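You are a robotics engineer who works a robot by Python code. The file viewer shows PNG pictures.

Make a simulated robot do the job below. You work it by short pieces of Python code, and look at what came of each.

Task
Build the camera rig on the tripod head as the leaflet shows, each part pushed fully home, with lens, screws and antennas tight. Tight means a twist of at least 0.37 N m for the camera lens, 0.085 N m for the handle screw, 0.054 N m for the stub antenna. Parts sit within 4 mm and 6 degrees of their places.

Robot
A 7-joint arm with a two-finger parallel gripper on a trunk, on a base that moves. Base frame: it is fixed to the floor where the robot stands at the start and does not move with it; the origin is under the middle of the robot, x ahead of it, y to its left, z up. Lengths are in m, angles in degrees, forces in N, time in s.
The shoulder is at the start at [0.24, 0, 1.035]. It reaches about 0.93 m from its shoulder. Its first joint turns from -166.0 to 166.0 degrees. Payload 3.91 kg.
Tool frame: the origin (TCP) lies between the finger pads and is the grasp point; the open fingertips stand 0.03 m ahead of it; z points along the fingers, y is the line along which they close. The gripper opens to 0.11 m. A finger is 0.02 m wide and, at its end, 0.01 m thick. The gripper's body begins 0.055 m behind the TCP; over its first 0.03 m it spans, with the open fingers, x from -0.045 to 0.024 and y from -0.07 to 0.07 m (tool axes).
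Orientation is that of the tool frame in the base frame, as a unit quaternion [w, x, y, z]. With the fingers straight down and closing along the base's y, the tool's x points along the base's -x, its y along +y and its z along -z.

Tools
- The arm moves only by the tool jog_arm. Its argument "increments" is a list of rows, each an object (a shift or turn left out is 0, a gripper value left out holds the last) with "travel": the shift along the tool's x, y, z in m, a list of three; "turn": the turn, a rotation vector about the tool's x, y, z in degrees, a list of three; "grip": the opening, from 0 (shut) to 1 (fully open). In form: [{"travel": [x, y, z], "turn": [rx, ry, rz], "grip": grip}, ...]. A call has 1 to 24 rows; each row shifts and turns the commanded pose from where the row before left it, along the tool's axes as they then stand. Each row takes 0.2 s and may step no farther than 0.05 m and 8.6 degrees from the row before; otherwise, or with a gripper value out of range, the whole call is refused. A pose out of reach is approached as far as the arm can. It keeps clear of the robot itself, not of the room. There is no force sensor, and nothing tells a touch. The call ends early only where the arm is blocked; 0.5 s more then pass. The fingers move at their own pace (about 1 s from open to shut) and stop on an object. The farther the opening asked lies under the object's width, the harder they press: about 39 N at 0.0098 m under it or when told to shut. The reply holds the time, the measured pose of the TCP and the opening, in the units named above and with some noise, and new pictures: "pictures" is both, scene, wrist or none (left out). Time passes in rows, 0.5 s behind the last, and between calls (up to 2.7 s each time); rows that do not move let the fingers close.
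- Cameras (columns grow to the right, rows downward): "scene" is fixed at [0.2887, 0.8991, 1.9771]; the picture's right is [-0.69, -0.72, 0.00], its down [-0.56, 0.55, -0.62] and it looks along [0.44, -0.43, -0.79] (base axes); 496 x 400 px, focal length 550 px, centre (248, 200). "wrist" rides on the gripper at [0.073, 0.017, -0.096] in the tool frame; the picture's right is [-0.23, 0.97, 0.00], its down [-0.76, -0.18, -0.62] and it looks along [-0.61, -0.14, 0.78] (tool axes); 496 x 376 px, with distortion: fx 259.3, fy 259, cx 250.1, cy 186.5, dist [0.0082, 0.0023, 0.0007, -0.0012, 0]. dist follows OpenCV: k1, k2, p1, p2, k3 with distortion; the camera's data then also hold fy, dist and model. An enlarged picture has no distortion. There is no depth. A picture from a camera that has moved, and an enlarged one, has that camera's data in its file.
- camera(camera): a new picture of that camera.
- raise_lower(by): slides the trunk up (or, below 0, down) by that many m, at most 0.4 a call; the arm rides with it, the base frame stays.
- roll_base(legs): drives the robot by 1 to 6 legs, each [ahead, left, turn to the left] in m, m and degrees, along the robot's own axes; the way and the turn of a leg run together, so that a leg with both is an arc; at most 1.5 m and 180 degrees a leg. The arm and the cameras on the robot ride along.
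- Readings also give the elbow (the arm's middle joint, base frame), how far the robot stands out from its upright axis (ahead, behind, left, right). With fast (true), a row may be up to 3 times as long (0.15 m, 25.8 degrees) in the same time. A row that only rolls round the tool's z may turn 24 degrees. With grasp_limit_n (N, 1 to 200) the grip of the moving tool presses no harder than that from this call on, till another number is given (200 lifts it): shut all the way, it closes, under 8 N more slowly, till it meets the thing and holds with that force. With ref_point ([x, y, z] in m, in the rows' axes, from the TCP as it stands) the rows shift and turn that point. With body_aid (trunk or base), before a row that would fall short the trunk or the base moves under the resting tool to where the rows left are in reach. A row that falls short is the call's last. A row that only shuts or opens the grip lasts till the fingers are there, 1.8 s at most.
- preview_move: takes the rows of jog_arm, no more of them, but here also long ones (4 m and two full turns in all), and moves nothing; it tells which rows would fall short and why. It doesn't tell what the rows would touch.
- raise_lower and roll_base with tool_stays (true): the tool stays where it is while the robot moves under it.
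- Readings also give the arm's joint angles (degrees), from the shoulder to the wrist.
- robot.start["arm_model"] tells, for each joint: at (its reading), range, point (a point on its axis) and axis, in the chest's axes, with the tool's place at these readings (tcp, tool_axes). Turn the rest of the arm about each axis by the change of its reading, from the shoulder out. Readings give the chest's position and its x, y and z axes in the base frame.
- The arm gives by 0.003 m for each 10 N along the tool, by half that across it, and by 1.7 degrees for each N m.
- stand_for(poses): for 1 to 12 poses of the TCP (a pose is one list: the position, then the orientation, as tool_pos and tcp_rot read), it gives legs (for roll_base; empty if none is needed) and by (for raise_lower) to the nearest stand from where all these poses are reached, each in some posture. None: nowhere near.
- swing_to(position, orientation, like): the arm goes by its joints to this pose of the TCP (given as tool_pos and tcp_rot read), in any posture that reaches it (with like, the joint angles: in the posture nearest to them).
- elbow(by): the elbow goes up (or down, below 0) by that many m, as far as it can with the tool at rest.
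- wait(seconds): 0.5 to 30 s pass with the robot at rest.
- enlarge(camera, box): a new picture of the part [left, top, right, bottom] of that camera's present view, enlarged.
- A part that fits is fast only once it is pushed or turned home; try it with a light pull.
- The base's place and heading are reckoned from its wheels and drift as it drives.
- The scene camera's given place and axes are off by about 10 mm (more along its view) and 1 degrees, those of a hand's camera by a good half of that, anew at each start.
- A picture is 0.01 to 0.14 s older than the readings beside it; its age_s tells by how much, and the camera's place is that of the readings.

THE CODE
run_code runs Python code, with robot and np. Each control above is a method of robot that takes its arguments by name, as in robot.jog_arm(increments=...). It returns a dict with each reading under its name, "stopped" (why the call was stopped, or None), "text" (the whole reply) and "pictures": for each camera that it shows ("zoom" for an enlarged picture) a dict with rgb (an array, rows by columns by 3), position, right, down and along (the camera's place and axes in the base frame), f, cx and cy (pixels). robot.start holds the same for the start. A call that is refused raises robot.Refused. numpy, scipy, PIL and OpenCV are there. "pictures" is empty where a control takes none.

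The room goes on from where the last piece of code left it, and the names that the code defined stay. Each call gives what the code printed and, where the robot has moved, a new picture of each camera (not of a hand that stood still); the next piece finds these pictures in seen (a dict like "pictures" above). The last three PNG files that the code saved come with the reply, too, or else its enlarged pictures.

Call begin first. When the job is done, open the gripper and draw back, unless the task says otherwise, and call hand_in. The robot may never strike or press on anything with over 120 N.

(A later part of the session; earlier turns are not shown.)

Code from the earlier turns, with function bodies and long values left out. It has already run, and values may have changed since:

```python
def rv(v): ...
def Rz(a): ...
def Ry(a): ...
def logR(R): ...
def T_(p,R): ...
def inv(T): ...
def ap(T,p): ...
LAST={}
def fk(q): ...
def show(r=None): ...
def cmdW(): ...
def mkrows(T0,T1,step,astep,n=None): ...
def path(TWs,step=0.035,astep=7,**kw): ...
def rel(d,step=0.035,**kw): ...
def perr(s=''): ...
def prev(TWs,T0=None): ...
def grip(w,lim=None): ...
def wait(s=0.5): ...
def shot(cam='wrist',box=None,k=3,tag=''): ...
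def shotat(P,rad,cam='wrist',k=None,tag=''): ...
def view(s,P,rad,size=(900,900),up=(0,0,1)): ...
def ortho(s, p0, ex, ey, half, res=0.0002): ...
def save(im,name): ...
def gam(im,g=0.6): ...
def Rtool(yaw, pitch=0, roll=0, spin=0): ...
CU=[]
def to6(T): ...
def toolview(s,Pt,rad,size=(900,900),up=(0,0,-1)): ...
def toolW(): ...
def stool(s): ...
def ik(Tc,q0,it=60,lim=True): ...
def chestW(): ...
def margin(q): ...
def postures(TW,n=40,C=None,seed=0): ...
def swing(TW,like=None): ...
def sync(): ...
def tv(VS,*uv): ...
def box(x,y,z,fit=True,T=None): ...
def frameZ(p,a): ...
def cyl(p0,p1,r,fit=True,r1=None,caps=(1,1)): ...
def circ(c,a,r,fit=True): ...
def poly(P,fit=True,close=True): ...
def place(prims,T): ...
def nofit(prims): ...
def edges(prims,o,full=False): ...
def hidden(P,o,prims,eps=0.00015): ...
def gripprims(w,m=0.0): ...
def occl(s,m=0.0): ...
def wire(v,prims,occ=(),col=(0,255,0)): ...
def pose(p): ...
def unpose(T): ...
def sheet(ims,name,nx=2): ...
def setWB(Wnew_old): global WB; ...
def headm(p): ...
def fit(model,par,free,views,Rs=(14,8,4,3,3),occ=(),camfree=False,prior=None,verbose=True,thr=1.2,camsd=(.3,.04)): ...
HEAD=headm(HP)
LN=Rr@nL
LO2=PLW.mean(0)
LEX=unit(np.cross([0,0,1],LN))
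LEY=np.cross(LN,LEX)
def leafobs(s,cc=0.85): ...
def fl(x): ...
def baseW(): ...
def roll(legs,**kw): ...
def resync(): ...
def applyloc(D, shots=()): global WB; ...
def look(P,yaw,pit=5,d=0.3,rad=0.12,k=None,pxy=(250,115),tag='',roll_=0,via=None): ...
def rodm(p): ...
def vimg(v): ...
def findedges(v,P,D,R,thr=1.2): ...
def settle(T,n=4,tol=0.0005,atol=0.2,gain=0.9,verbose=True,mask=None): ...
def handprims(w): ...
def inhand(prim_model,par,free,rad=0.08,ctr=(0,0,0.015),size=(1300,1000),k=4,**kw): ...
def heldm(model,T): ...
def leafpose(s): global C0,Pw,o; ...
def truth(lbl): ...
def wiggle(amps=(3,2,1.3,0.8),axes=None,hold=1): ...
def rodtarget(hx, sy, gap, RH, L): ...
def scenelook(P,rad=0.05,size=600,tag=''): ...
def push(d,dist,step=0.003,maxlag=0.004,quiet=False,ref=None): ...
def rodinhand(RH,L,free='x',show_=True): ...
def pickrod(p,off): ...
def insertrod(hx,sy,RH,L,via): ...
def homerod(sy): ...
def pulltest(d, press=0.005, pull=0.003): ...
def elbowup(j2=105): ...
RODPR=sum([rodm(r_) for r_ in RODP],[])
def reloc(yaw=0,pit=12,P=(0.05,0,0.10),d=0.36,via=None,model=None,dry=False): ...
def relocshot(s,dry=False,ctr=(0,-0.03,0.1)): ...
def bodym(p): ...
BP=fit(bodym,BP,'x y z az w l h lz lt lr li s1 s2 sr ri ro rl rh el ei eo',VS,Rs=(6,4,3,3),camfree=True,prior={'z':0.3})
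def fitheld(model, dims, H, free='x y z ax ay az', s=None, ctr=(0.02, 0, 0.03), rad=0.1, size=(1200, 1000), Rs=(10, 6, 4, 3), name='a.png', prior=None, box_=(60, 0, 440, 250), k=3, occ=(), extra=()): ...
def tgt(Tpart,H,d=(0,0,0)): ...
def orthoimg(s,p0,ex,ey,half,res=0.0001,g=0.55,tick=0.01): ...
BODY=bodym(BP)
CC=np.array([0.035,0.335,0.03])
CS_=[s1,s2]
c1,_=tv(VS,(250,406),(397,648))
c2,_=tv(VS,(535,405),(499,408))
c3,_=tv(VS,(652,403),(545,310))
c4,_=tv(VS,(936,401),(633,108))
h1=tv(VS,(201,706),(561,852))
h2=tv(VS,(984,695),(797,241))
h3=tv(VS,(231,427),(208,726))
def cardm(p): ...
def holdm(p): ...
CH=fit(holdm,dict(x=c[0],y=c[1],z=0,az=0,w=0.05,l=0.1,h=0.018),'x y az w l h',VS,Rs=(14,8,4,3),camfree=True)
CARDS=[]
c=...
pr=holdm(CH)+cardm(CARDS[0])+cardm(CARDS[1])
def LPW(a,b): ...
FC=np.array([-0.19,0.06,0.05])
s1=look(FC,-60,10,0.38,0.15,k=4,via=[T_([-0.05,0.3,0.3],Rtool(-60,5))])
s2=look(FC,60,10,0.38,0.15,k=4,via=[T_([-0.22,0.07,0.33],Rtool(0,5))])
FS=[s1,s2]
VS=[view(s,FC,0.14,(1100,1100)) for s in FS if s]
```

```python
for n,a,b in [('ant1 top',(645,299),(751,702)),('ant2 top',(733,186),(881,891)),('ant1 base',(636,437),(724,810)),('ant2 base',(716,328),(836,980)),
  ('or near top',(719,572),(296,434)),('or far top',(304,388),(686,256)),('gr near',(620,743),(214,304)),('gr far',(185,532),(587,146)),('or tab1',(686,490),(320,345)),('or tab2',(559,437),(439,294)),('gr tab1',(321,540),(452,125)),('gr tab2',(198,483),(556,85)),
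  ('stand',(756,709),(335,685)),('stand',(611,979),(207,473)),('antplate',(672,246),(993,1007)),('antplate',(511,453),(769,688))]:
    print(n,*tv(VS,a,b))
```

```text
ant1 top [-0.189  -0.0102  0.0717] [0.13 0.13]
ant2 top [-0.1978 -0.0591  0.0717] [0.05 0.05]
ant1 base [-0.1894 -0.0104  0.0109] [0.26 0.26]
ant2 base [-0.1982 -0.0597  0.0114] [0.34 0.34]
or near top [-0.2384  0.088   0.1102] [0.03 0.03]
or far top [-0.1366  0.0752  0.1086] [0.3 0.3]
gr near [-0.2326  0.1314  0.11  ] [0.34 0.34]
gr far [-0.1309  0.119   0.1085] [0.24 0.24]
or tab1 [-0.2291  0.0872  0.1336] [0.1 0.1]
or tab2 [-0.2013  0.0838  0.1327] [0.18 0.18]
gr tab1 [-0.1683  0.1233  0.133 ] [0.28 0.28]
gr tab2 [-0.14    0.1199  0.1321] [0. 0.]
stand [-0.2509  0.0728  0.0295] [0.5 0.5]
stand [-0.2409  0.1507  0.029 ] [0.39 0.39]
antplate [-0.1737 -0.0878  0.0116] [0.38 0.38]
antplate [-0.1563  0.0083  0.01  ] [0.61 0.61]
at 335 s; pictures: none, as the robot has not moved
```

```python
def filtm(p): # origin at the middle of the frame's top edge; x along the width; tab on +x
    w=p['w']/2; t=p['t']/2
    return place([box((-w,w),(-t,t),(-p['L'],0)),box((p['t0'],p['t1']),(-t,t),(0,p['th']))],pose(p))
FSTAND=[box((-0.064,0.064),(-0.04,0.04),(0,0.03),False,T_([-0.1845,0.1035,0],Rz(-7.1)))]
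FO=dict(x=-0.1875,y=0.0816,z=0.110,az=172.9,ax=0,ay=0,w=0.104,t=0.006,L=0.105,t0=0.013,t1=0.043,th=0.024)
FG=dict(FO,x=-0.1818,y=0.1252,az=-7.0)
FO=fit(filtm,FO,'x y z az ax w t t0 t1 th',VS,Rs=(8,5,3,3),occ=FSTAND+filtm(FG))
FG=fit(filtm,FG,'x y z az ax w t t0 t1 th',VS,Rs=(8,5,3,3),occ=FSTAND+filtm(FO))
sheet([v.draw(0.6,wire(v,filtm(FO)+filtm(FG)+FSTAND))[50:1050,100:900] for v in VS],'a.png')
lib=r'''
def sdf(P,p):
    q=ap(inv(p['T']),P)
    if p['k']=='box':
        d=np.abs(q-(p['lo']+p['hi'])/2)-(p['hi']-p['lo'])/2
    elif p['k']=='cyl':
        d=np.stack([np.hypot(q[:,0],q[:,1])-max(p['r'],p['r1']),np.abs(q[:,2]-p['L']/2)-p['L']/2],1)
    else: return np.full(len(P),9.)
    return np.linalg.norm(np.maximum(d,0),axis=1)+np.minimum(d.max(1),0)
def surfpts(prims,h=0.006):
    out=[]
    for p in prims:
        if p['k']=='box':
            g=[np.linspace(a,b,int(np.ceil((b-a)/h))+1) for a,b in zip(p['lo'],p['hi'])]
            P=np.stack(np.meshgrid(*g,indexing='ij'),-1); m=np.ones(P.shape[:3],bool); m[1:-1,1:-1,1:-1]=False; out.append(ap(p['T'],P[m]))
        elif p['k']=='cyl':
            r=max(p['r'],p['r1']); a=np.linspace(0,2*np.pi,int(2*np.pi*r/h)+6); z=np.linspace(0,p['L'],int(p['L']/h)+2)
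            A,Z=np.meshgrid(a,z); out.append(ap(p['T'],np.stack([r*np.cos(A),r*np.sin(A),Z],-1).reshape(-1,3)))
    return np.vstack(out)
def handparts(w):
    f=[]
    for sg in (-1,1): f+=[box((-0.01,0.01),(sg*w/2,sg*(w/2+0.0105)),(0.012,0.03)),box((-0.011,0.011),(sg*w/2,sg*(w/2+0.017)),(-0.02,0.012)),box((-0.013,0.013),(sg*w/2,sg*(w/2+0.022)),(-0.055,-0.02))]
    return {'fingers':f,'body':[box((-0.024,0.024),(-max(0.062,w/2+0.02),max(0.062,w/2+0.02)),(-0.115,-0.055)),box((-0.048,-0.024),(-0.022,0.022),(-0.13,-0.07)),cyl([0,0,-0.115],[0,0,-0.17],0.04)],
      'cam':[box((0.066,0.108),(-0.004,0.04),(-0.132,-0.088)),cyl([0.03,0.007,-0.13],[0.085,0.02,-0.115],0.012)]}
_HPC={}
def handpts(w):
    k=round(w,4)
    if k not in _HPC: _HPC[k]={n:surfpts(p,0.004 if n=='fingers' else 0.008) for n,p in handparts(w).items()}
    return _HPC[k]
def armspheres(q,C):
    T,p,a=fk(q); p=ap(C,p); S=[]
    for A,B,r in ((p[1],p[3],0.06),(p[3],p[4],0.065),(p[4],p[5],0.048)):
        for t in np.linspace(0,1,10): S.append(np.r_[A+(B-A)*t,r])
    S+=[np.r_[p[3],0.078],np.r_[p[5],0.058],np.r_[p[6],0.045]]
    return np.array(S)
def clear(T,w,q=None,C=None,held=None,skip=()):
    res=[]; pts={n:ap(T,P) for n,P in handpts(w).items()}
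    if held is not None: pts['held']=ap(T,held)
    S=None if q is None else armspheres(q,chestW() if C is None else C)
    for on,prs in OBST.items():
        for n,P in pts.items():
            if (n,on) in skip or on in skip: continue
            c=P.mean(0); rr=np.linalg.norm(P-c,axis=1).max(); d=9
            for p in prs:
                if sdf(c[None],p)[0]-rr<0.06: d=min(d,sdf(P,p).min())
            res.append((d,n,on))
        if S is not None: res.append((min((sdf(S[:,:3],p)-S[:,3]).min() for p in prs),'arm',on))
    return sorted(res)
def fmt(res,n=4): return '; '.join('%s-%s %.0f'%(a,b,d*1000) for d,a,b in res[:n] if d<1)
def check(TWs,w=None,q=None,T0=None,held=None,skip=(),C=None,n=3):
    q=np.array(LAST['joint angles'] if q is None else q,float); T0=cmdW() if T0 is None else T0; C=chestW() if C is None else C; w=LAST['gripper_width'] if w is None else w; worst=9
    for TW in TWs:
        mm_=1e9; best={}
        for T in mkrows(T0,TW,0.02,6):
            q,e=ik(inv(C)@T,q,lim=False); mm_=min(mm_,margin(q) if e<1e-3 else -99)
            for d,a,b in clear(T,w,q,C,held,skip)[:6]: best[(a,b)]=min(d,best.get((a,b),9))
        r=sorted((d,a,b) for (a,b),d in best.items()); worst=min(worst,r[0][0])
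        print('  ->',TW[:3,3].round(3),q.round(0).astype(int).tolist(),'margin',round(mm_),'|',fmt(r,n)); T0=TW
    check.q=q
    return worst
'''
open('lib8.py','w').write(lib); exec(lib)
LT=T_(LO2,np.array([LEX,LEY,LN]).T)
OBST={'table':[box((-0.277,0.38),(-0.68,0.66),(-0.04,0))],'wall':[box((0.36,0.6),(-1,1),(0,0.035)),box((0.40,0.6),(-1,1),(0,2))],
 'leaflet':[box((-0.225,0.225),(-0.16,0.18),(-0.006,0.002),True,LT),box((0.15,0.33),(-0.225,0.215),(0,0.02))],
 'head':[p for p in HEAD if p['k'] in('box','cyl')],'rods':RODPR,'body':[p for p in BODY if p['k'] in('box','cyl')],
 'filters':filtm(FO)+filtm(FG)+FSTAND,'ants':[cyl([-0.189,-0.0102,0],[-0.189,-0.0102,0.072],0.007),cyl([-0.198,-0.059,0],[-0.198,-0.059,0.072],0.007),box((-0.235,-0.15),(-0.095,0.025),(0,0.011))],
 'matte':[box((-0.245,-0.15),(-0.33,-0.175),(0,0.17))],'receiver':[box((-0.11,-0.035),(-0.345,-0.255),(0,0.045))],'screws':[box((0.0,0.10),(-0.33,-0.23),(0,0.03))],
 'cardholder':holdm(CH),'battery':[box((-0.06,0.035),(0.43,0.51),(0,0.10))],'plate':[box((-0.235,-0.095),(0.38,0.51),(0,0.11))],'ff':[box((-0.21,-0.06),(0.545,0.62),(0,0.085))],
 'lens':[cyl([0.25,0.335,0],[0.25,0.335,0.095],0.036)],'handle':[box((0.23,0.34),(0.445,0.485),(0,0.07))],'rack':[box((0.07,0.18),(0.415,0.595),(0,0.02))]}
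RH_=np.array([[0,-1.,0],[0,0,-1],[1,0,0]]).T; print(RH_,np.linalg.det(RH_))
for z in (0.15,):
  for xx in (-0.071,-0.11):
    T=T_([xx,0.02,z],RH_)
    for q,e in sorted(postures(T,50),key=lambda x:-margin(x[0]))[:8]: print(q.round(0),e.round(2),round(margin(q)),fmt(clear(T,0.004,q)))
```

```text
fit n [201, 208] med px 0.68 x=-187.63(0.07) y=81.93(0.06) z=108.56(0.12) az=172.91(0.12) ax=0.74(0.18) w=103.50(0.13) t=5.66(0.11) t0=13.37(0.11) t1=42.62(0.09) th=24.03(0.15)
fit n [201, 196] med px 0.52 x=-181.93(0.07) y=125.58(0.06) z=108.92(0.11) az=-7.37(0.10) ax=-0.20(0.14) w=103.55(0.13) t=5.53(0.09) t0=13.64(0.09) t1=42.63(0.11) th=23.49(0.14)
[[ 0.  0.  1.]
 [-1.  0.  0.]
 [ 0. -1.  0.]] 1.0
[   7.  -10.   19.  125.   50.  -35. -131.] [-0.58  0.16  0.03] 22 fingers-body 3; fingers-head 11; body-filters 13; body-ants 16
[ 108.   55. -117.  125.  -41.  -26.   -2.] [-0.61 -0.11  0.17] 22 fingers-body 3; fingers-head 11; body-filters 13; body-ants 16
[ -12.  -12.   36.  125.   48.  -32. -126.] [-0.59  0.14  0.03] 22 fingers-body 3; fingers-head 11; body-filters 13; body-ants 16
[ 100.   67. -121.  125.  -50.  -36.   17.] [-0.58 -0.16  0.23] 22 fingers-body 3; fingers-head 11; body-filters 13; body-ants 16
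[ -50.   57.  118.  125. -138.   83.   -0.] [-0.34  0.37  0.18] 22 fingers-body 3; arm-filters 8; fingers-head 11; body-filters 13
[ 133.   24. -119.  125.   31.  -21.  -98.] [-0.62  0.05  0.05] 22 fingers-body 3; fingers-head 11; body-filters 13; body-ants 16
[  12.  -10.   15.  125.   50.  -35. -131.] [-0.58  0.17  0.03] 22 fingers-body 3; fingers-head 11; body-filters 13; body-ants 16
[ 111.   50. -116.  125.  -33.  -22.  -14.] [-0.62 -0.09  0.14] 22 fingers-body 3; fingers-head 11; body-filters 13; body-ants 16
[  48.  -15.  -14.  130. -124.   43.   38.] [-0.59  0.22  0.03] 17 body-filters 13; body-ants 16; arm-filters 24; fingers-head 37
[ -20.  -21.   42.  130. -132.   27.   60.] [-0.65  0.11  0.04] 17 body-filters 13; body-ants 16; arm-filters 24; fingers-head 37
[ -49.   61.  123.  130. -137.   91.   -3.] [-0.33  0.38  0.19] 17 body-filters 13; body-ants 16; arm-filters 24; fingers-head 37
[  11.  -16.   18.  130.   54.  -35. -133.] [-0.62  0.17  0.03] 17 body-filters 13; body-ants 16; arm-filters 24; fingers-head 37
[ 122.   48. -122.  130.  -28.  -18.  -24.] [-0.67 -0.06  0.13] 17 body-filters 13; body-ants 16; arm-filters 24; fingers-head 37
[ -51.   58.  123.  130. -135.   89.   -1.] [-0.34  0.38  0.18] 17 body-filters 13; body-ants 16; arm-filters 24; fingers-head 37
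[  58.  -16.  -21.  130.   57.  -46. -144.] [-0.58  0.23  0.03] 17 body-filters 13; body-ants 16; arm-filters 24; fingers-head 37
[ 111.   62. -124.  130.  -50.  -29.    9.] [-0.64 -0.13  0.2 ] 17 body-filters 13; body-ants 16; arm-filters 24; fingers-head 37
at 335 s; pictures: a.png
```

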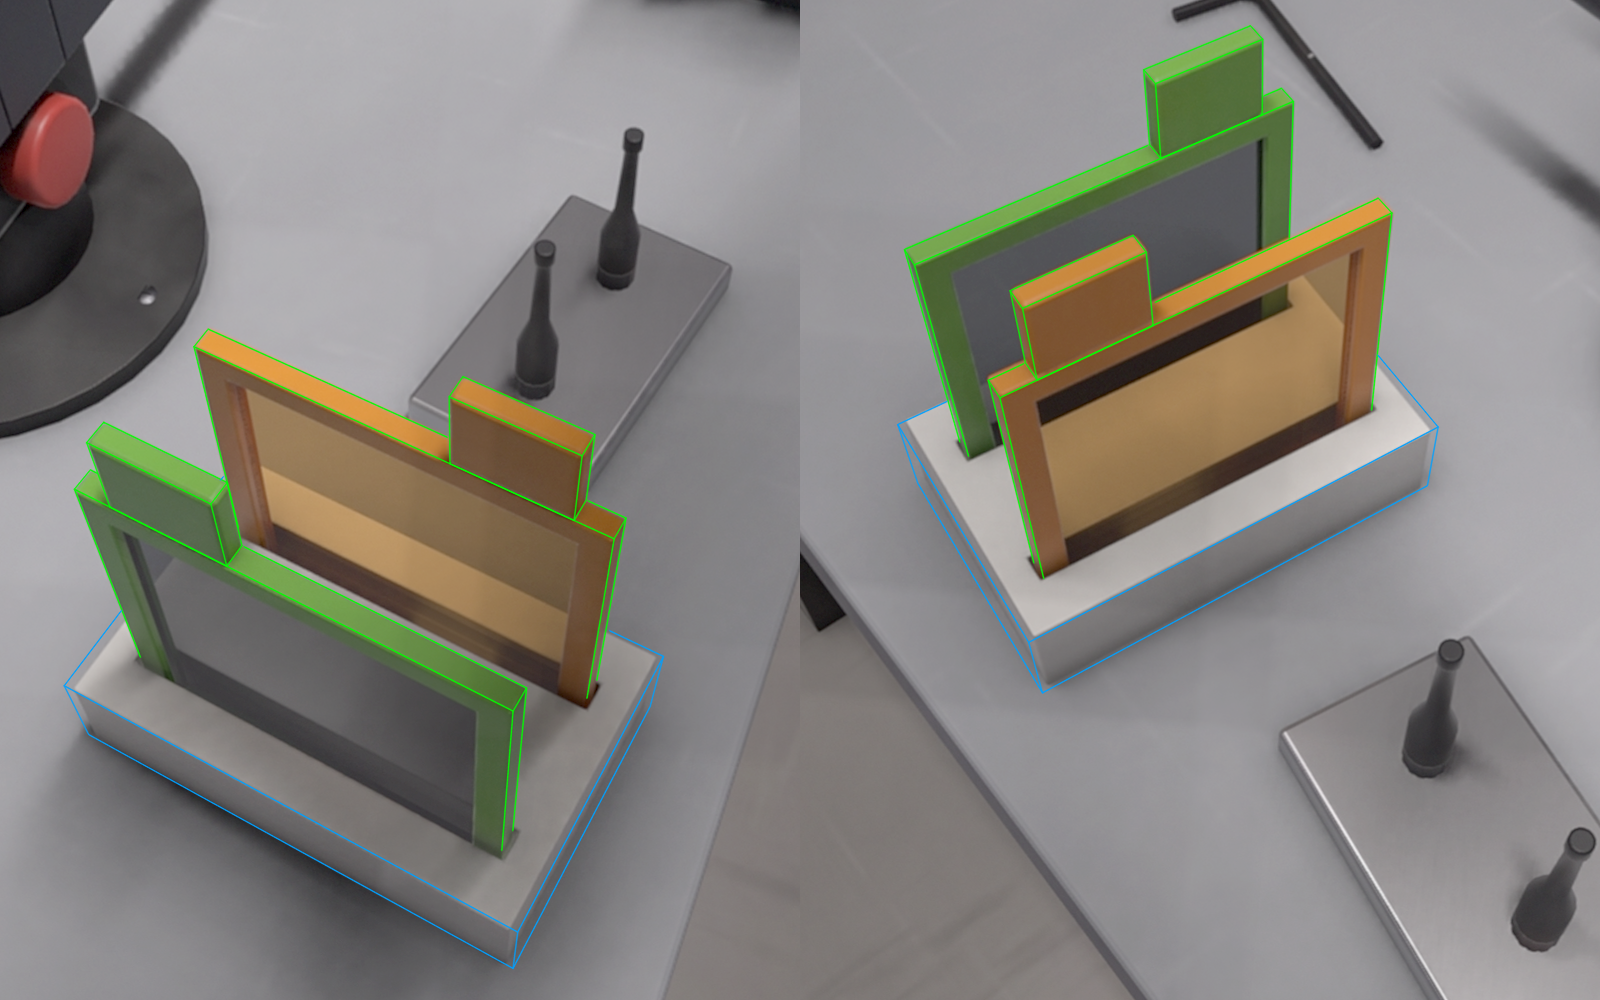

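```python
def pickcard(cp):
    TC=pose(dict(cp,ay=0,ax=0,az=-1.0)); G=TC@T_([0,0,0.018],Rtool(-90)); Rg=G[:3,:3]
    P1=[T_([-0.12,0.2,0.33],Rtool(-30,5)),T_(G[:3,3]+[0,0,0.15],Rg),T_(G[:3,3]+[0,0,0.025],Rg)]
    assert check(P1+[G],0.02)>0.005; t=prev(P1+[G]); assert t.startswith('every'),t
    path(P1[:2],0.04,8); grip(0.02); path(P1[2:],0.03); wait(); settle(P1[2],n=3,tol=0.0008,atol=0.4,gain=0.6)
    rel([0,0,-0.025],0.01); settle(G,n=2,tol=0.0008,atol=0.4,gain=0.6)
    w=grip(0.0); wait(); Tg=toolW(); perr('closed'); H=inv(Tg)@TC; print(to6(H)); H[1,3]=0
    rel([0,0,0.02],0.006); rel([0,0,0.06],0.02); wait(); perr()
    return H
elbowup()
CHD=pickcard(CARDS[1])
CD=dict(t=0.004,w=0.036,L=0.043)
CHD2=fitheld(cardm,CD,CHD,'L',ctr=(0,0,0.04),rad=0.04,size=(1000,1000),box_=(200,90,310,200),k=6,Rs=(20,10,5,3))
```

```text
J [106.4, 106.8, -80.2, 129.2, 115.0, -78.8, -37.2] elbow [-0.6192 -0.1673  0.495 ]
  -> [-0.12  0.2   0.33] [57, 139, -98, 115, 130, -65, 77] margin -15 | arm-body 233; arm-matte 245; arm-filters 259
  -> [0.035 0.299 0.215] [17, 120, -128, 78, 131, -66, 132] margin -14 | arm-body 226; arm-battery 237; arm-leaflet 238
  -> [0.035 0.299 0.09 ] [14, 109, -134, 76, 125, -56, 134] margin 5 | fingers-cardholder 41; fingers-table 60; arm-battery 136
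  -> [0.035 0.299 0.065] [13, 107, -135, 75, 124, -54, 134] margin 12 | fingers-cardholder 16; fingers-table 35; cam-battery 58
settled 3 [-0.59  0.02  0.14] [ 0.06 -0.08  0.33]
settled 2 [ 0.63  0.43 -0.79] [-0.05  0.11  0.08]
closed pos [0.0345 0.2979 0.0657] err mm [-0.4 -0.2  1.3] deg [-0.04 -0.01 -0.07] w 0.0027 J [24, 88, -106, 75, 92, -74, 142]
[   0.0007    0.0005    0.0188 -127.3667 -127.1153   -0.1979]
 pos [0.0348 0.2985 0.1455] err mm [-0.1  0.4  1. ] deg [-0.03  0.04  0.  ] w 0.0027 J [26, 93, -100, 78, 95, -81, 142]
fit n [49] med px 0.71 L=40.64(0.16)
at 354 s; pictures: scene, wrist, a.png
```

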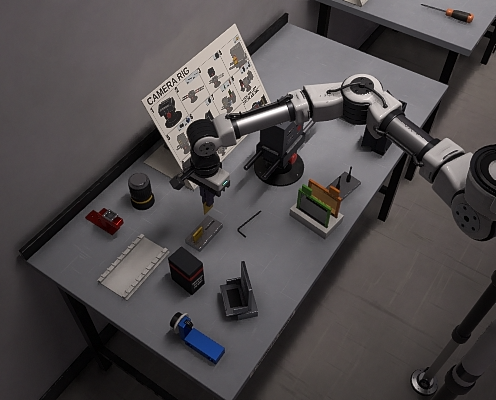

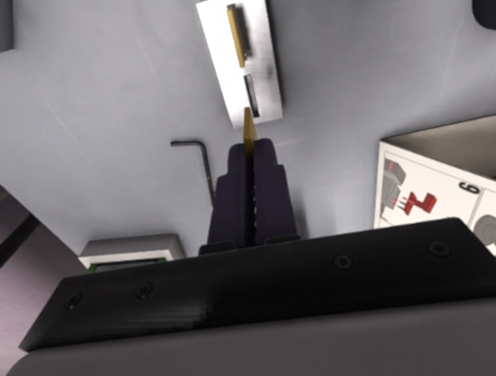

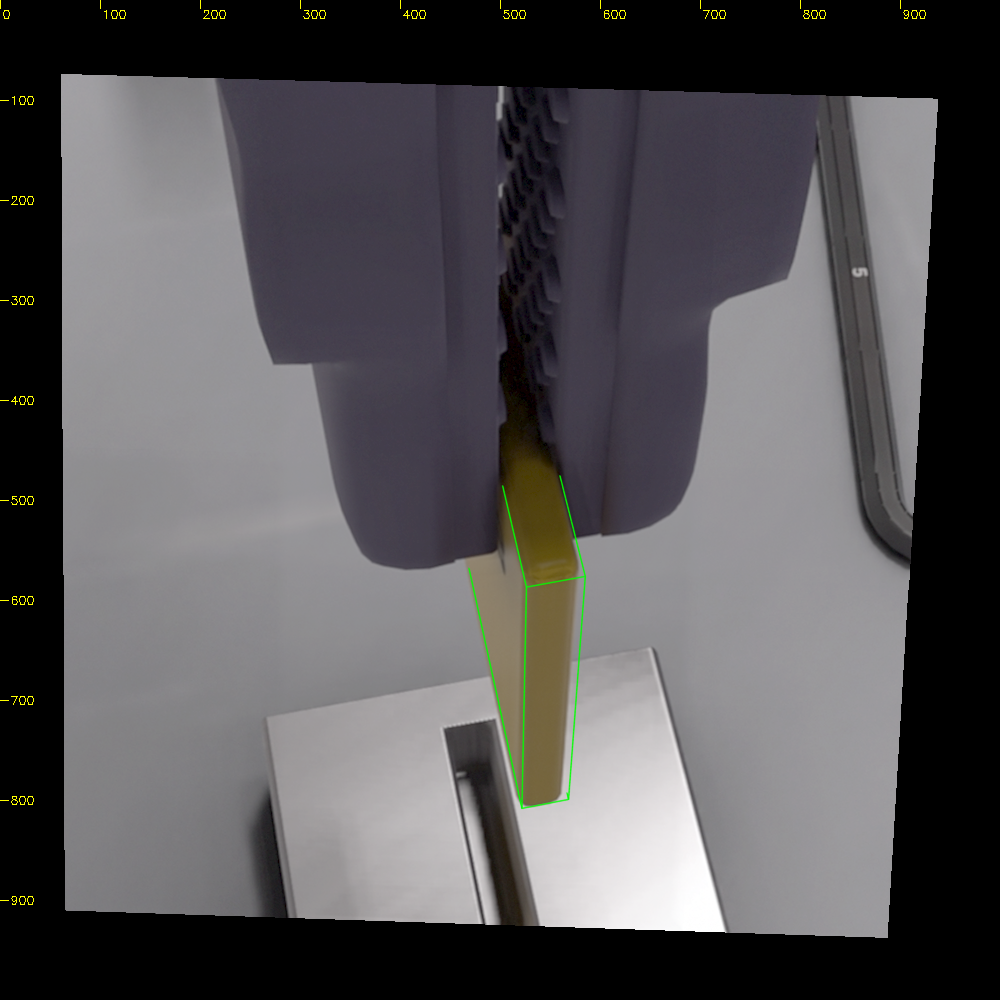

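```python
def fitheld2(model,dims,H,free,views,Rs=(8,5,3,3),prior=None,name='a.png',occ=(),extra=(),crop=None):
    T=stool(views[0].s); occ=list(occ)+place(gripprims(LAST['gripper_width'],0.001),T)
    m=lambda p: model(dict(p,**unpose(T@H@pose(p))))
    p=fit(m,dict(dims,x=0,y=0,z=0,ax=0,ay=0,az=0),free,views,Rs=Rs,prior=prior,occ=occ)
    if name: sheet([v.draw(0.55,wire(v,m(p)+list(extra),occ)) for v in views],name)
    fitheld2.p=p
    return H@pose(p)
vw=toolview(fitheld.v.s,(0,0,0.04),0.035,(900,900))[0]; vs=scenelook(ap(toolW(),[0,0,0.04]),0.04,400)
CD=dict(t=0.0038,w=0.0356,L=0.041)
CHD=fitheld2(cardm,CD,CHD,'x y z ax ay az L',[vw,vs],prior={'ay':0.3,'az':0.3,'x':0.3,'z':0.5,'y':0.5,'ax':1}); CD['L']=fitheld2.p['L']; print(to6(CHD))
RCARD=Ry(-90)@Rz(180)  # card frame in the slot: its -z points along +x, its -x (label) up
print(RCARD@[0,0,-1],RCARD@[-1,0,0])
def cardtgt(z,gap,H): return T_([-0.038-gap-CD['L'],0.02,z],RCARD)@inv(H)
Tpre=cardtgt(0.182,0.004,CHD); print(Tpre)
Thi=T_([-0.13,0.02,0.30],Tpre[:3,:3])
Tmid=T_([-0.08,0.20,0.32],Rtool(-60,20))
for q,e in sorted([x for x in postures(Thi,80) if x[0][2]<-60 and x[0][1]>55],key=lambda x:-margin(x[0]))[:8]: print(q.round(0),e.round(2),round(margin(q)),fmt(clear(Thi,0.004,q)))
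print(prev([T_([0.0,0.28,0.28],Rtool(-90)),Tmid,Thi,T_(Tpre[:3,3]+[-0.02,0,0],Tpre[:3,:3]),cardtgt(0.15,0.02,CHD),cardtgt(0.15,-0.027,CHD)]))
```

```text
fit n [66, 38] med px 0.48 x=0.25(0.09) y=-0.32(0.17) z=-0.21(0.39) ax=-0.56(0.28) ay=0.12(0.12) az=-0.26(0.20) L=42.69(0.45)
[  0.0004   0.0003   0.019  126.937  127.2572   0.9503]
[ 1.  0. -0.] [ 0. -0.  1.]
[[-0.0106 -0.0043  0.9999 -0.1037]
 [-0.9999 -0.0025 -0.0106  0.0206]
 [ 0.0025 -1.     -0.0043  0.1823]
 [ 0.      0.      0.      1.    ]]
[ 109.   82. -107.  146.  -21.  -39.    3.] [-0.64 -0.18  0.33] 1 arm-filters 138; arm-matte 192; arm-ants 196; arm-body 196
[ 113.   67. -104.  146.   -7.  -36.  -21.] [-0.65 -0.15  0.24] 1 arm-filters 138; arm-matte 192; arm-ants 196; arm-body 196
[ 104.   96. -112.  146.  -31.  -46.   23.] [-0.61 -0.19  0.41] 1 arm-filters 138; arm-matte 192; arm-ants 196; arm-body 196
[ 101.  102. -114.  146.  -35.  -50.   31.] [-0.59 -0.18  0.45] 1 arm-filters 138; arm-matte 192; arm-ants 196; arm-body 196
[  91.  119. -124.  146.  141.   62. -130.] [-0.53 -0.15  0.55] 1 arm-filters 138; arm-matte 192; arm-ants 196; arm-body 196
[ 110.   77. -106.  146.  -17.  -38.   -4.] [-0.64 -0.17  0.3 ] 1 arm-filters 138; arm-matte 192; arm-ants 196; arm-body 196
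[ 108.   84. -108.  146.  -23.  -40.    7.] [-0.63 -0.18  0.34] 1 arm-filters 138; arm-matte 192; arm-ants 196; arm-body 196
[ 111.   72. -105.  146.  -12.  -37.  -13.] [-0.65 -0.16  0.27] 1 arm-filters 138; arm-matte 192; arm-ants 196; arm-body 196
would fall short: row 3, 4 (row 3: joint 4 at its end (1 is at the shoulder); short by 0.064 m and 50.0 degrees; another posture of the arm reaches the last pose; with body_aid the robot looks for a place from which the rows are in reach)
at 354 s; pictures: scene, wrist, a.png
```

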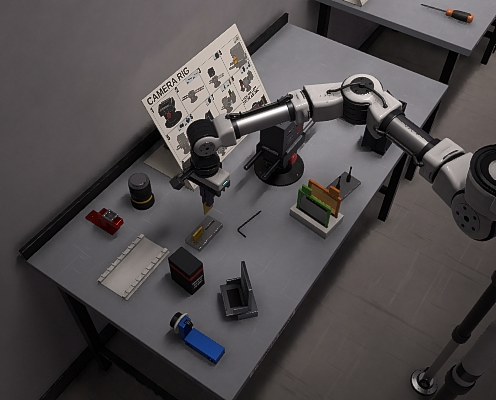

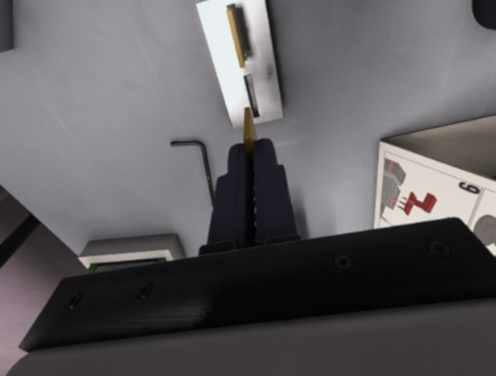

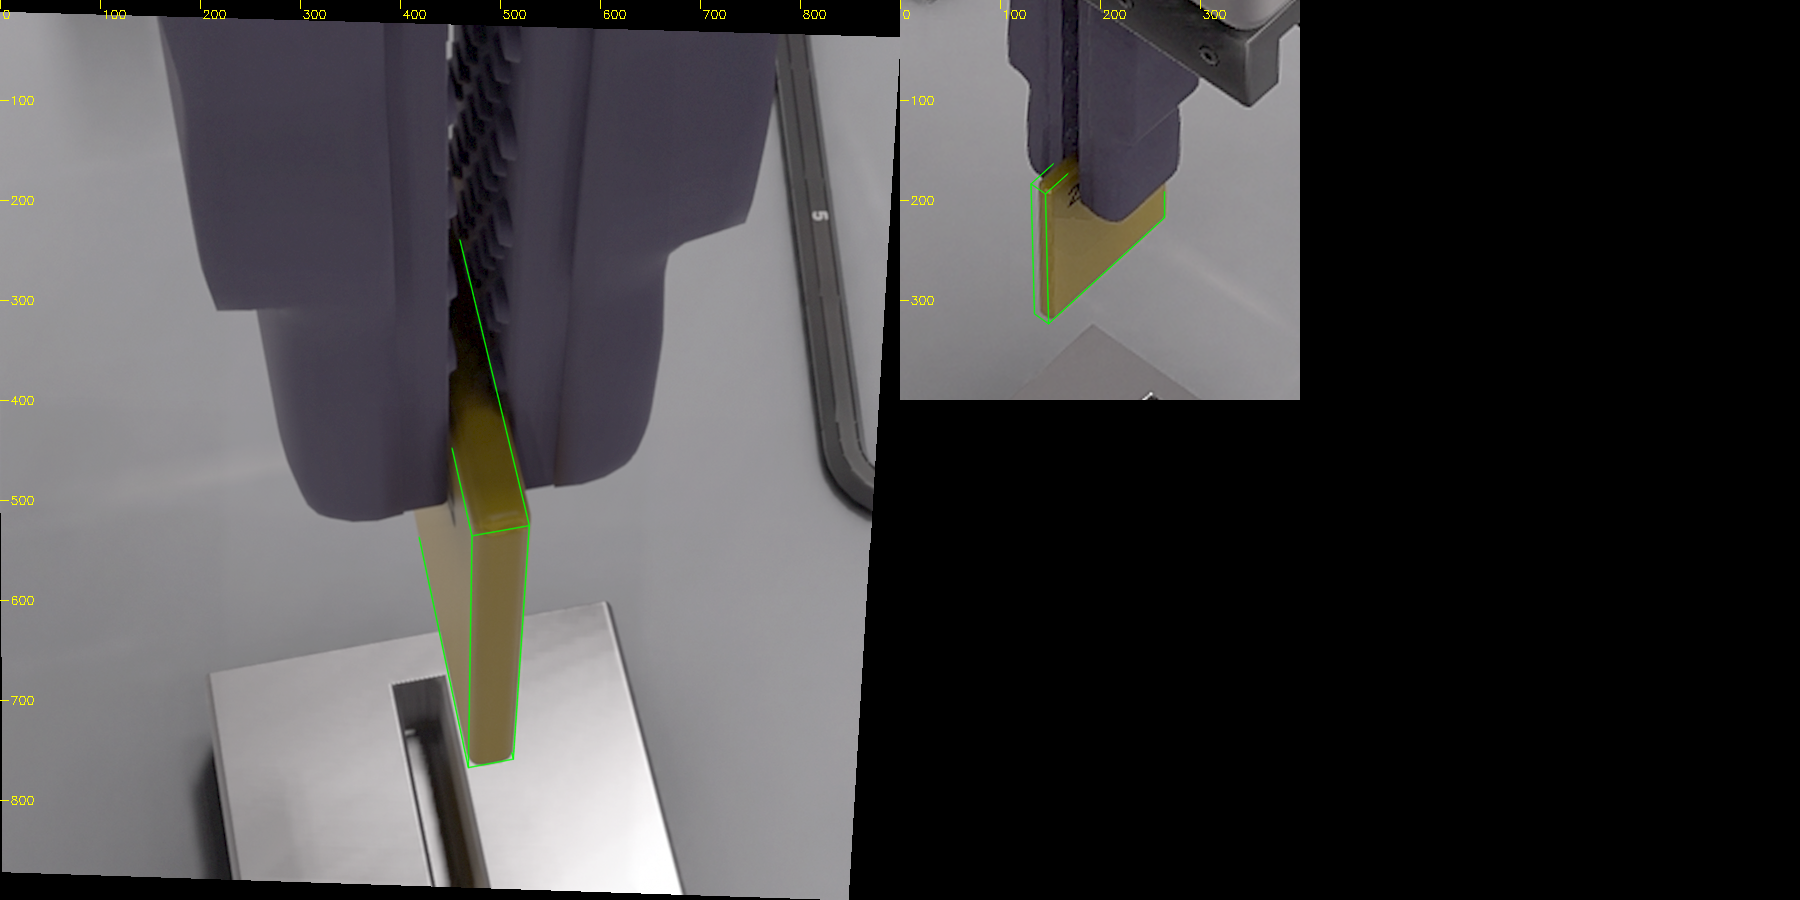

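```python
Rh=Tpre[:3,:3]
PA=[T_([0.02,0.28,0.30],Rtool(-90)),T_([0.02,0.06,0.38],Rh)]
PB_=[T_([-0.105,0.02,0.33],Rh),T_([-0.115,0.02,0.24],Rh),cardtgt(0.182,0.015,CHD)]
print(prev(PA+PB_+[cardtgt(0.15,0.02,CHD),cardtgt(0.15,-0.027,CHD)]))
heldc=surfpts(place(cardm(dict(CD,x=0,y=0,z=0)),CHD),0.004)
check(PA+PB_,0.004,held=heldc)
```

```text
every row is in reach
  -> [0.02 0.28 0.3 ] [30, 104, -90, 80, 104, -93, 140] margin 20 | arm-body 139; arm-battery 195; arm-plate 198
  -> [0.02 0.06 0.38] [57, 142, -133, 127, -17, -59, 71] margin -18 | arm-body 132; arm-filters 188; arm-head 220
  -> [-0.105  0.02   0.33 ] [70, 142, -140, 144, -34, -72, 73] margin -19 | arm-body 135; arm-filters 163; arm-matte 205
  -> [-0.115  0.02   0.24 ] [66, 124, -149, 140, -42, -80, 63] margin -14 | held-body 23; fingers-body 48; body-filters 58
  -> [-0.115  0.021  0.182] [63, 113, -153, 134, -46, -83, 60] margin -6 | held-body 15; body-filters 30; arm-filters 38
at 354 s; pictures: scene, wrist
```

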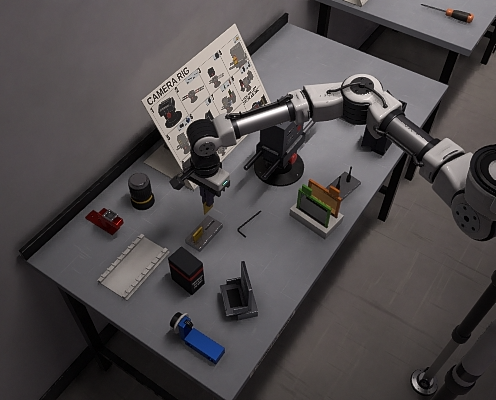

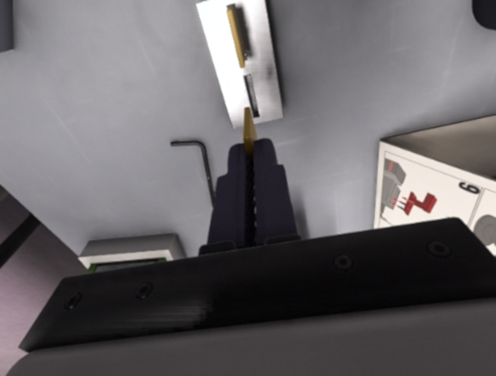

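```python
path(PA,0.035,6); wait(); perr(); show()
check(PB_,0.004,held=heldc)
```

```text
pos [0.0193 0.058  0.3812] err mm [-0.7 -2.   1.2] deg [-0.02 -0.22  0.03] w 0.0026 J [78, 108, -100, 127, -8, -49, 25]
t 362.7 pos [1.0136, 0.1126, 1.1319] q [-0.544, 0.546, -0.449, 0.451] w 0.0026 stopped None
  J [78.0, 108.3, -100.4, 126.9, -8.3, -49.1, 25.4] elbow [0.5982, -0.1935, 1.2438] base [0.1943, 0.0599, 11.6] trunk [-0.65, 0.032]
  -> [-0.105  0.02   0.33 ] [99, 103, -106, 144, -24, -47, 27] margin 3 | arm-body 135; arm-filters 163; arm-matte 205
  -> [-0.115  0.02   0.24 ] [99, 90, -120, 140, -41, -48, 25] margin 4 | held-body 23; fingers-body 48; body-filters 58
  -> [-0.115  0.021  0.182] [99, 83, -127, 135, -51, -48, 27] margin 9 | held-body 15; body-filters 30; arm-filters 38
at 363 s; pictures: scene, wrist
```

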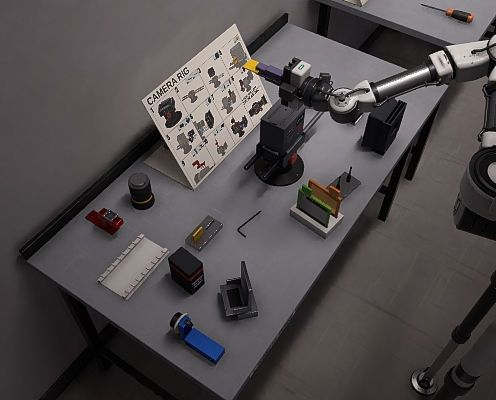

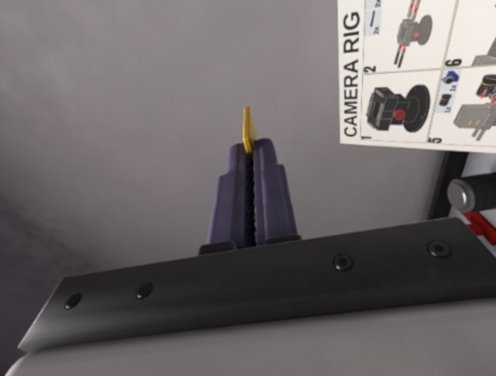

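```python
def rectx(x,y0,y1,z0,z1): return poly([[x,y0,z0],[x,y1,z0],[x,y1,z1],[x,y0,z1]])
DEC=[rectx(-0.0381,-0.0482,-0.0085,0.1791,0.2073),circ([-0.0381,-0.0272,0.1612],[1,0,0],0.0084)]
SLOTS=[rectx(-0.0381,0.0006,0.0394,z-0.0035,z+0.0035) for z in (0.182,0.15)]
RIG=BODY+DEC+SLOTS
PB_[-1]=cardtgt(0.182,0.012,CHD)
path(PB_[:2],0.03); perr(); path(PB_[2:],0.012); wait(); settle(PB_[-1],n=2,tol=0.0008,atol=0.4,gain=0.6); perr()
def rigerr(ctr,rad=0.07,occ=(),free='x y z',box_=None,k=4,name='a.png',extra=(),prior=None,Rs=(12,8,4,3),size=(1200,1000),up=(0,0,1)):
    # where the rig is seen against where I think it is (camera-relative)
    s=shotat(np.array(ctr,float),rad,k=k) if box_ is None else shot('wrist',box=box_,k=k)
    v=view(s,ctr,rad,size,up); m=lambda p: place(HEAD+RODPR+RIG,pose(p))
    p=fit(m,dict(x=0,y=0,z=0,az=0,ax=0,ay=0),free,[v],Rs=Rs,occ=occ,prior=prior or {'x':1.5,'y':1.5,'z':1.5})
    if name: save(v.draw(0.55,wire(v,m(p),occ)+(wire(v,list(extra),m(p),(255,0,255)) if len(extra) else [])),name)
    rigerr.v=v
    return pose(p)
cp=place(cardm(dict(CD,x=0,y=0,z=0)),toolW()@CHD)
D=rigerr([-0.038,0.0,0.175],0.07,occ=cp,extra=cp)
print('card in rig frame',unpose(inv(D)@toolW()@CHD@T_([0,0,-CD['L']],RCARD.T)))
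```

```text
pos [-0.1159  0.0179  0.2403] err mm [-0.9 -2.1  0.3] deg [-0.09 -0.29  0.01] w 0.0026 J [99, 92, -118, 140, -40, -48, 26]
settled 2 [-0.28  0.23 -0.11] [ 0.26 -0.16 -0.02]
 pos [-0.1114  0.0203  0.1824] err mm [ 0.7 -0.2  1.6] deg [-0.25 -0.13  0.07] w 0.0026 J [98, 84, -126, 134, -50, -48, 27]
fit n [306] med px 0.89 x=0.11(0.12) y=0.99(0.03) z=1.24(0.02)
card in rig frame {'x': np.float64(-0.049833233974967875), 'y': np.float64(0.018793279346863208), 'z': np.float64(0.1806988852011781), 'az': np.float64(0.016274553549587054), 'ay': np.float64(0.16167434335327552), 'ax': np.float64(-0.25531212129861286)}
at 369 s; pictures: scene, wrist, a.png
```

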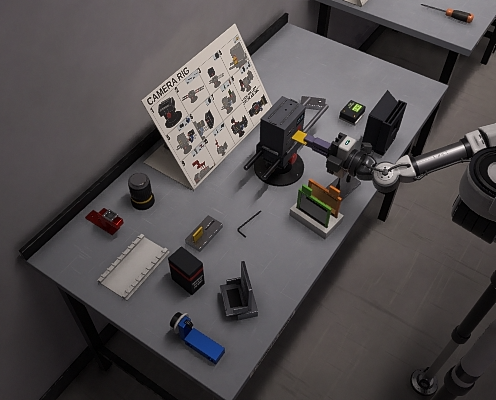

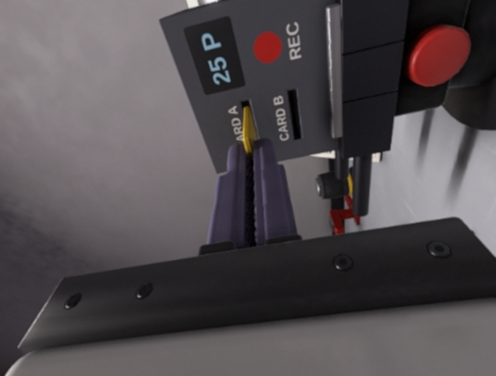

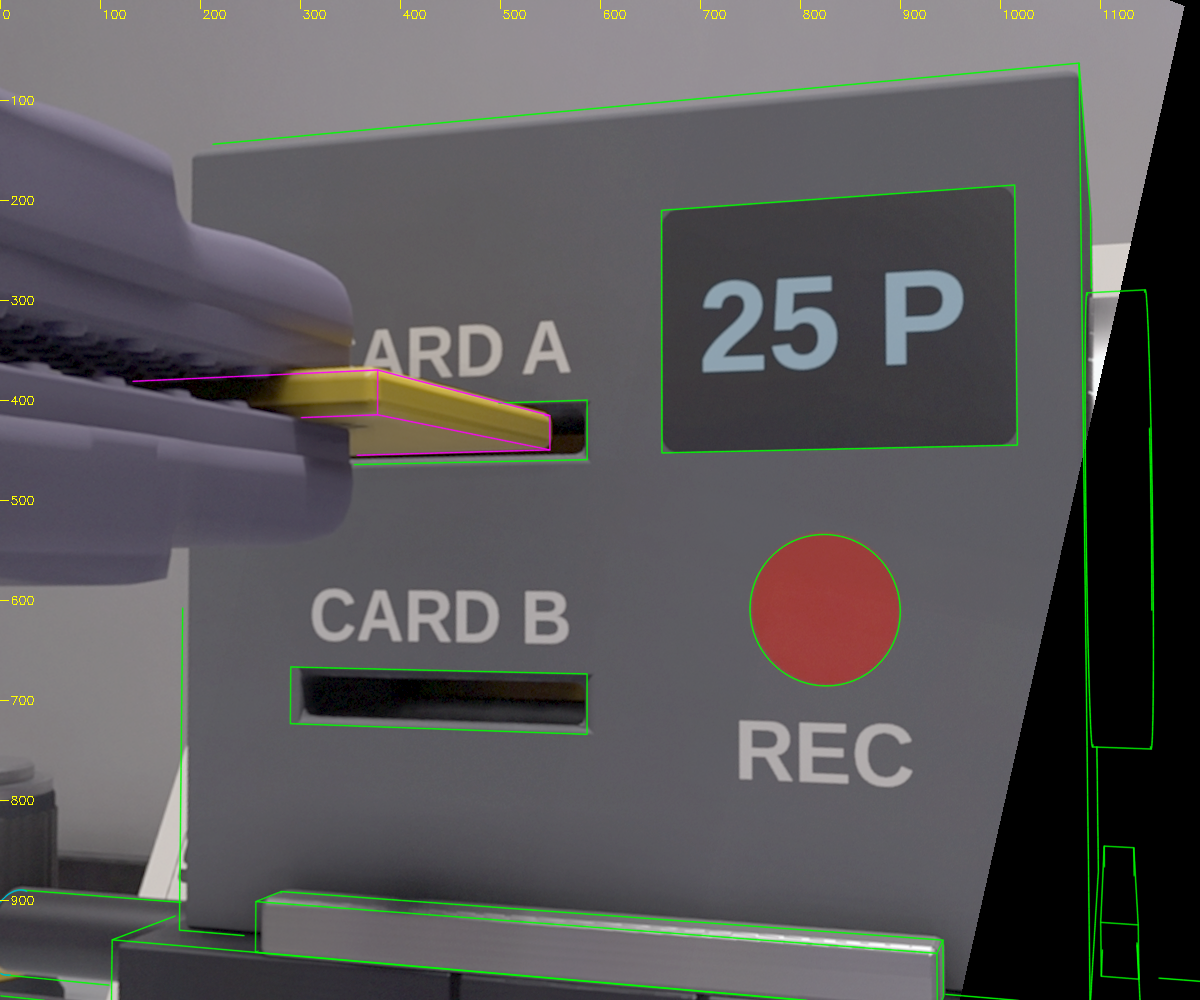

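```python
def rigerr(ctr,rad=0.07,occ=(),free='x y z',box_=None,k=4,name='a.png',extra=(),prior=None,Rs=(12,8,4,3),size=(1200,1000),up=(0,0,1),feat=None,D0=None,verbose=True):
    s=shotat(np.array(ctr,float),rad,k=k) if box_ is None else shot('wrist',box=box_,k=k)
    v=view(s,ctr,rad,size,up); F_=(HEAD+RODPR+RIG) if feat is None else feat
    Cc=T_(np.array(ctr,float),np.eye(3)); m=lambda p: place(F_,Cc@pose(p)@inv(Cc))
    p0=dict(x=0,y=0,z=0,az=0,ax=0,ay=0) if D0 is None else unpose(inv(Cc)@D0@Cc)
    p=fit(m,p0,free,[v],Rs=Rs,occ=occ,prior=prior or {'x':1.5,'y':1.5,'z':1.5},verbose=verbose)
    if name: save(v.draw(0.55,wire(v,m(p),occ)+(wire(v,list(extra),m(p),(255,0,255)) if len(extra) else [])),name)
    rigerr.v=v
    return Cc@pose(p)@inv(Cc)
def servo(Tgoal,measure,n=5,tol=0.0005,mask=(1,1,1),gain=0.7,atol=0.5,ref=None):
    # Tgoal: tool pose in the rig's frame; measure() -> D (rig as seen)
    for i in range(n+1):
        D=measure(); M=inv(D)@toolW(); rp=np.zeros(3) if ref is None else ref
        e=(ap(Tgoal,rp)-ap(M,rp)); a=logR(Tgoal[:3,:3]@M[:3,:3].T)
        print('  servo',i,'err mm',(e*1000).round(2),a.round(2))
        if (np.linalg.norm(e*mask)<tol and np.linalg.norm(a)<atol) or i==n: break
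        g=1.0 if np.linalg.norm(e)>0.004 else gain
        C=cmdW(); Rn=rv(g*a*(np.linalg.norm(a)>atol*0.6))@C[:3,:3]; pn=ap(C,rp)+np.where(np.abs(e)>0.002,1,g)*e-Rn@rp
        path([T_(pn,Rn)],0.006); wait(0.5)
    return D
def mcard():
    cp=place(cardm(dict(CD,x=0,y=0,z=0)),toolW()@CHD)
    return rigerr([-0.038,0.0,0.17],0.05,occ=cp,extra=cp,feat=DEC+SLOTS,prior={'x':0.5,'y':2,'z':2},Rs=(20,10,5,3),verbose=False)
tip=ap(CHD,[0,0,-CD['L']])
D=servo(cardtgt(0.182,0.003,CHD),mcard,mask=np.array([0,1,1]),ref=tip)
```

```text
servo 0 err mm [9.07 1.26 1.33] [ 0.26 -0.16 -0.02]
  servo 1 err mm [0.49 0.01 0.47] [-0.45  0.01 -0.04]
at 370 s; pictures: scene, wrist, a.png
```

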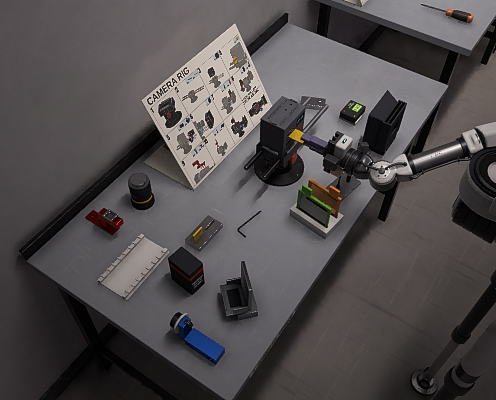

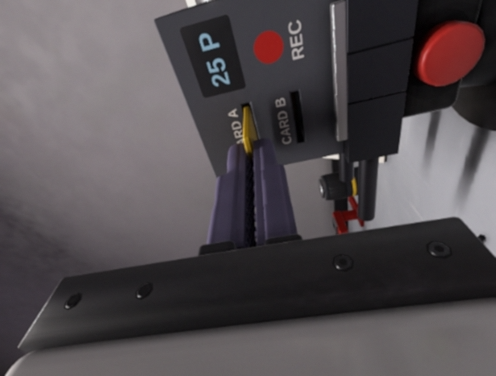

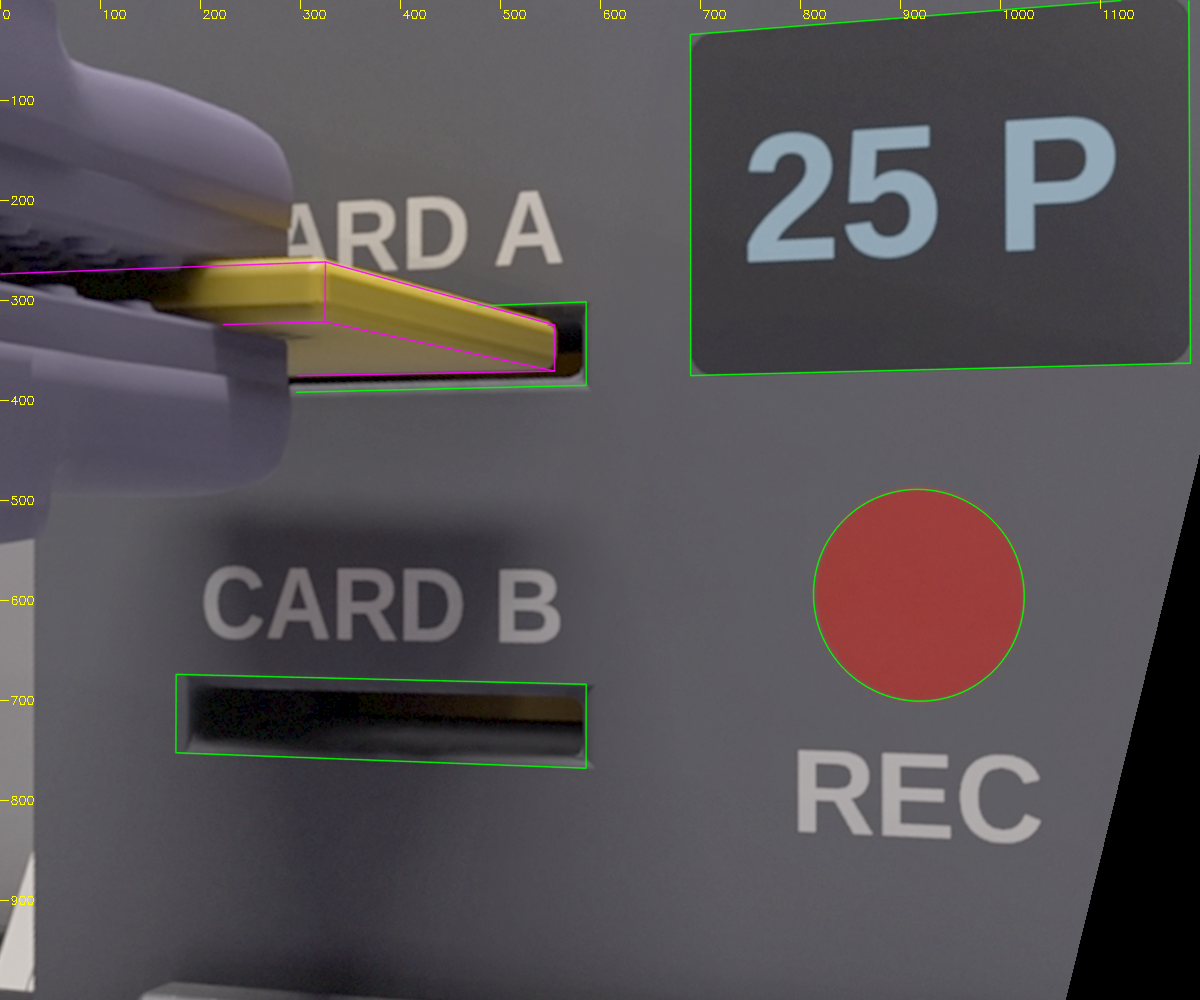

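```python
rel([0,-0.0004,0.0002])
ok=push([1,0,0],0.012,0.003,0.004)
if ok: push([1,0,0],0.024,0.003,0.004)
def cardend(): return ap(toolW()@CHD,[[0,0,0],[0,0,-CD['L']]])
print(cardend()); mcard()
```

```text
cmd 3.0 at [-99.   21.2 183.3] err [ 1.  -0.2  1.1] rot [ 0.18 -0.08  0.18] w 0.0026
  cmd 6.0 at [-98.4  20.9 183. ] err [-1.4 -0.5  0.9] rot [0.18 0.03 0.13] w 0.0026
  cmd 9.0 at [-93.8  21.8 183. ] err [0.2 0.4 0.9] rot [ 0.17 -0.07  0.02] w 0.0026
  cmd 12.0 at [-90.8  22.4 182.5] err [0.2 1.  0.3] rot [ 0.18 -0.02  0.08] w 0.0026
  cmd 3.0 at [-87.9  21.4 182.7] err [0.1 0.  0.6] rot [0.13 0.03 0.24] w 0.0026
  cmd 6.0 at [-83.7  21.6 182.5] err [1.3 0.2 0.3] rot [0.17 0.18 0.34] w 0.0027
  cmd 9.0 at [-82.5  21.8 182.9] err [-0.5  0.4  0.7] rot [0.21 0.33 0.43] w 0.0027
  cmd 12.0 at [-80.8  21.3 183.5] err [-1.8 -0.2  1.3] rot [0.22 0.02 0.42] w 0.0027
  cmd 15.0 at [-77.2  21.5 183.2] err [-1.2  0.1  1.1] rot [0.14 0.   0.36] w 0.0027
  cmd 18.0 at [-75.3  21.6 183.4] err [-2.3  0.2  1.2] rot [ 0.19 -0.02  0.34] w 0.0027
  cmd 21.0 at [-71.7  20.7 182.9] err [-1.7 -0.7  0.7] rot [ 0.22 -0.01  0.14] w 0.0027
  cmd 24.0 at [-71.6  21.3 183. ] err [-4.6 -0.1  0.8] rot [ 0.18 -0.03  0.23] w 0.0027
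  resistance, lag 4.8
[[-0.0526  0.0208  0.1826]
 [-0.0099  0.0209  0.1825]]
at 377 s; pictures: scene, wrist, a.png
```

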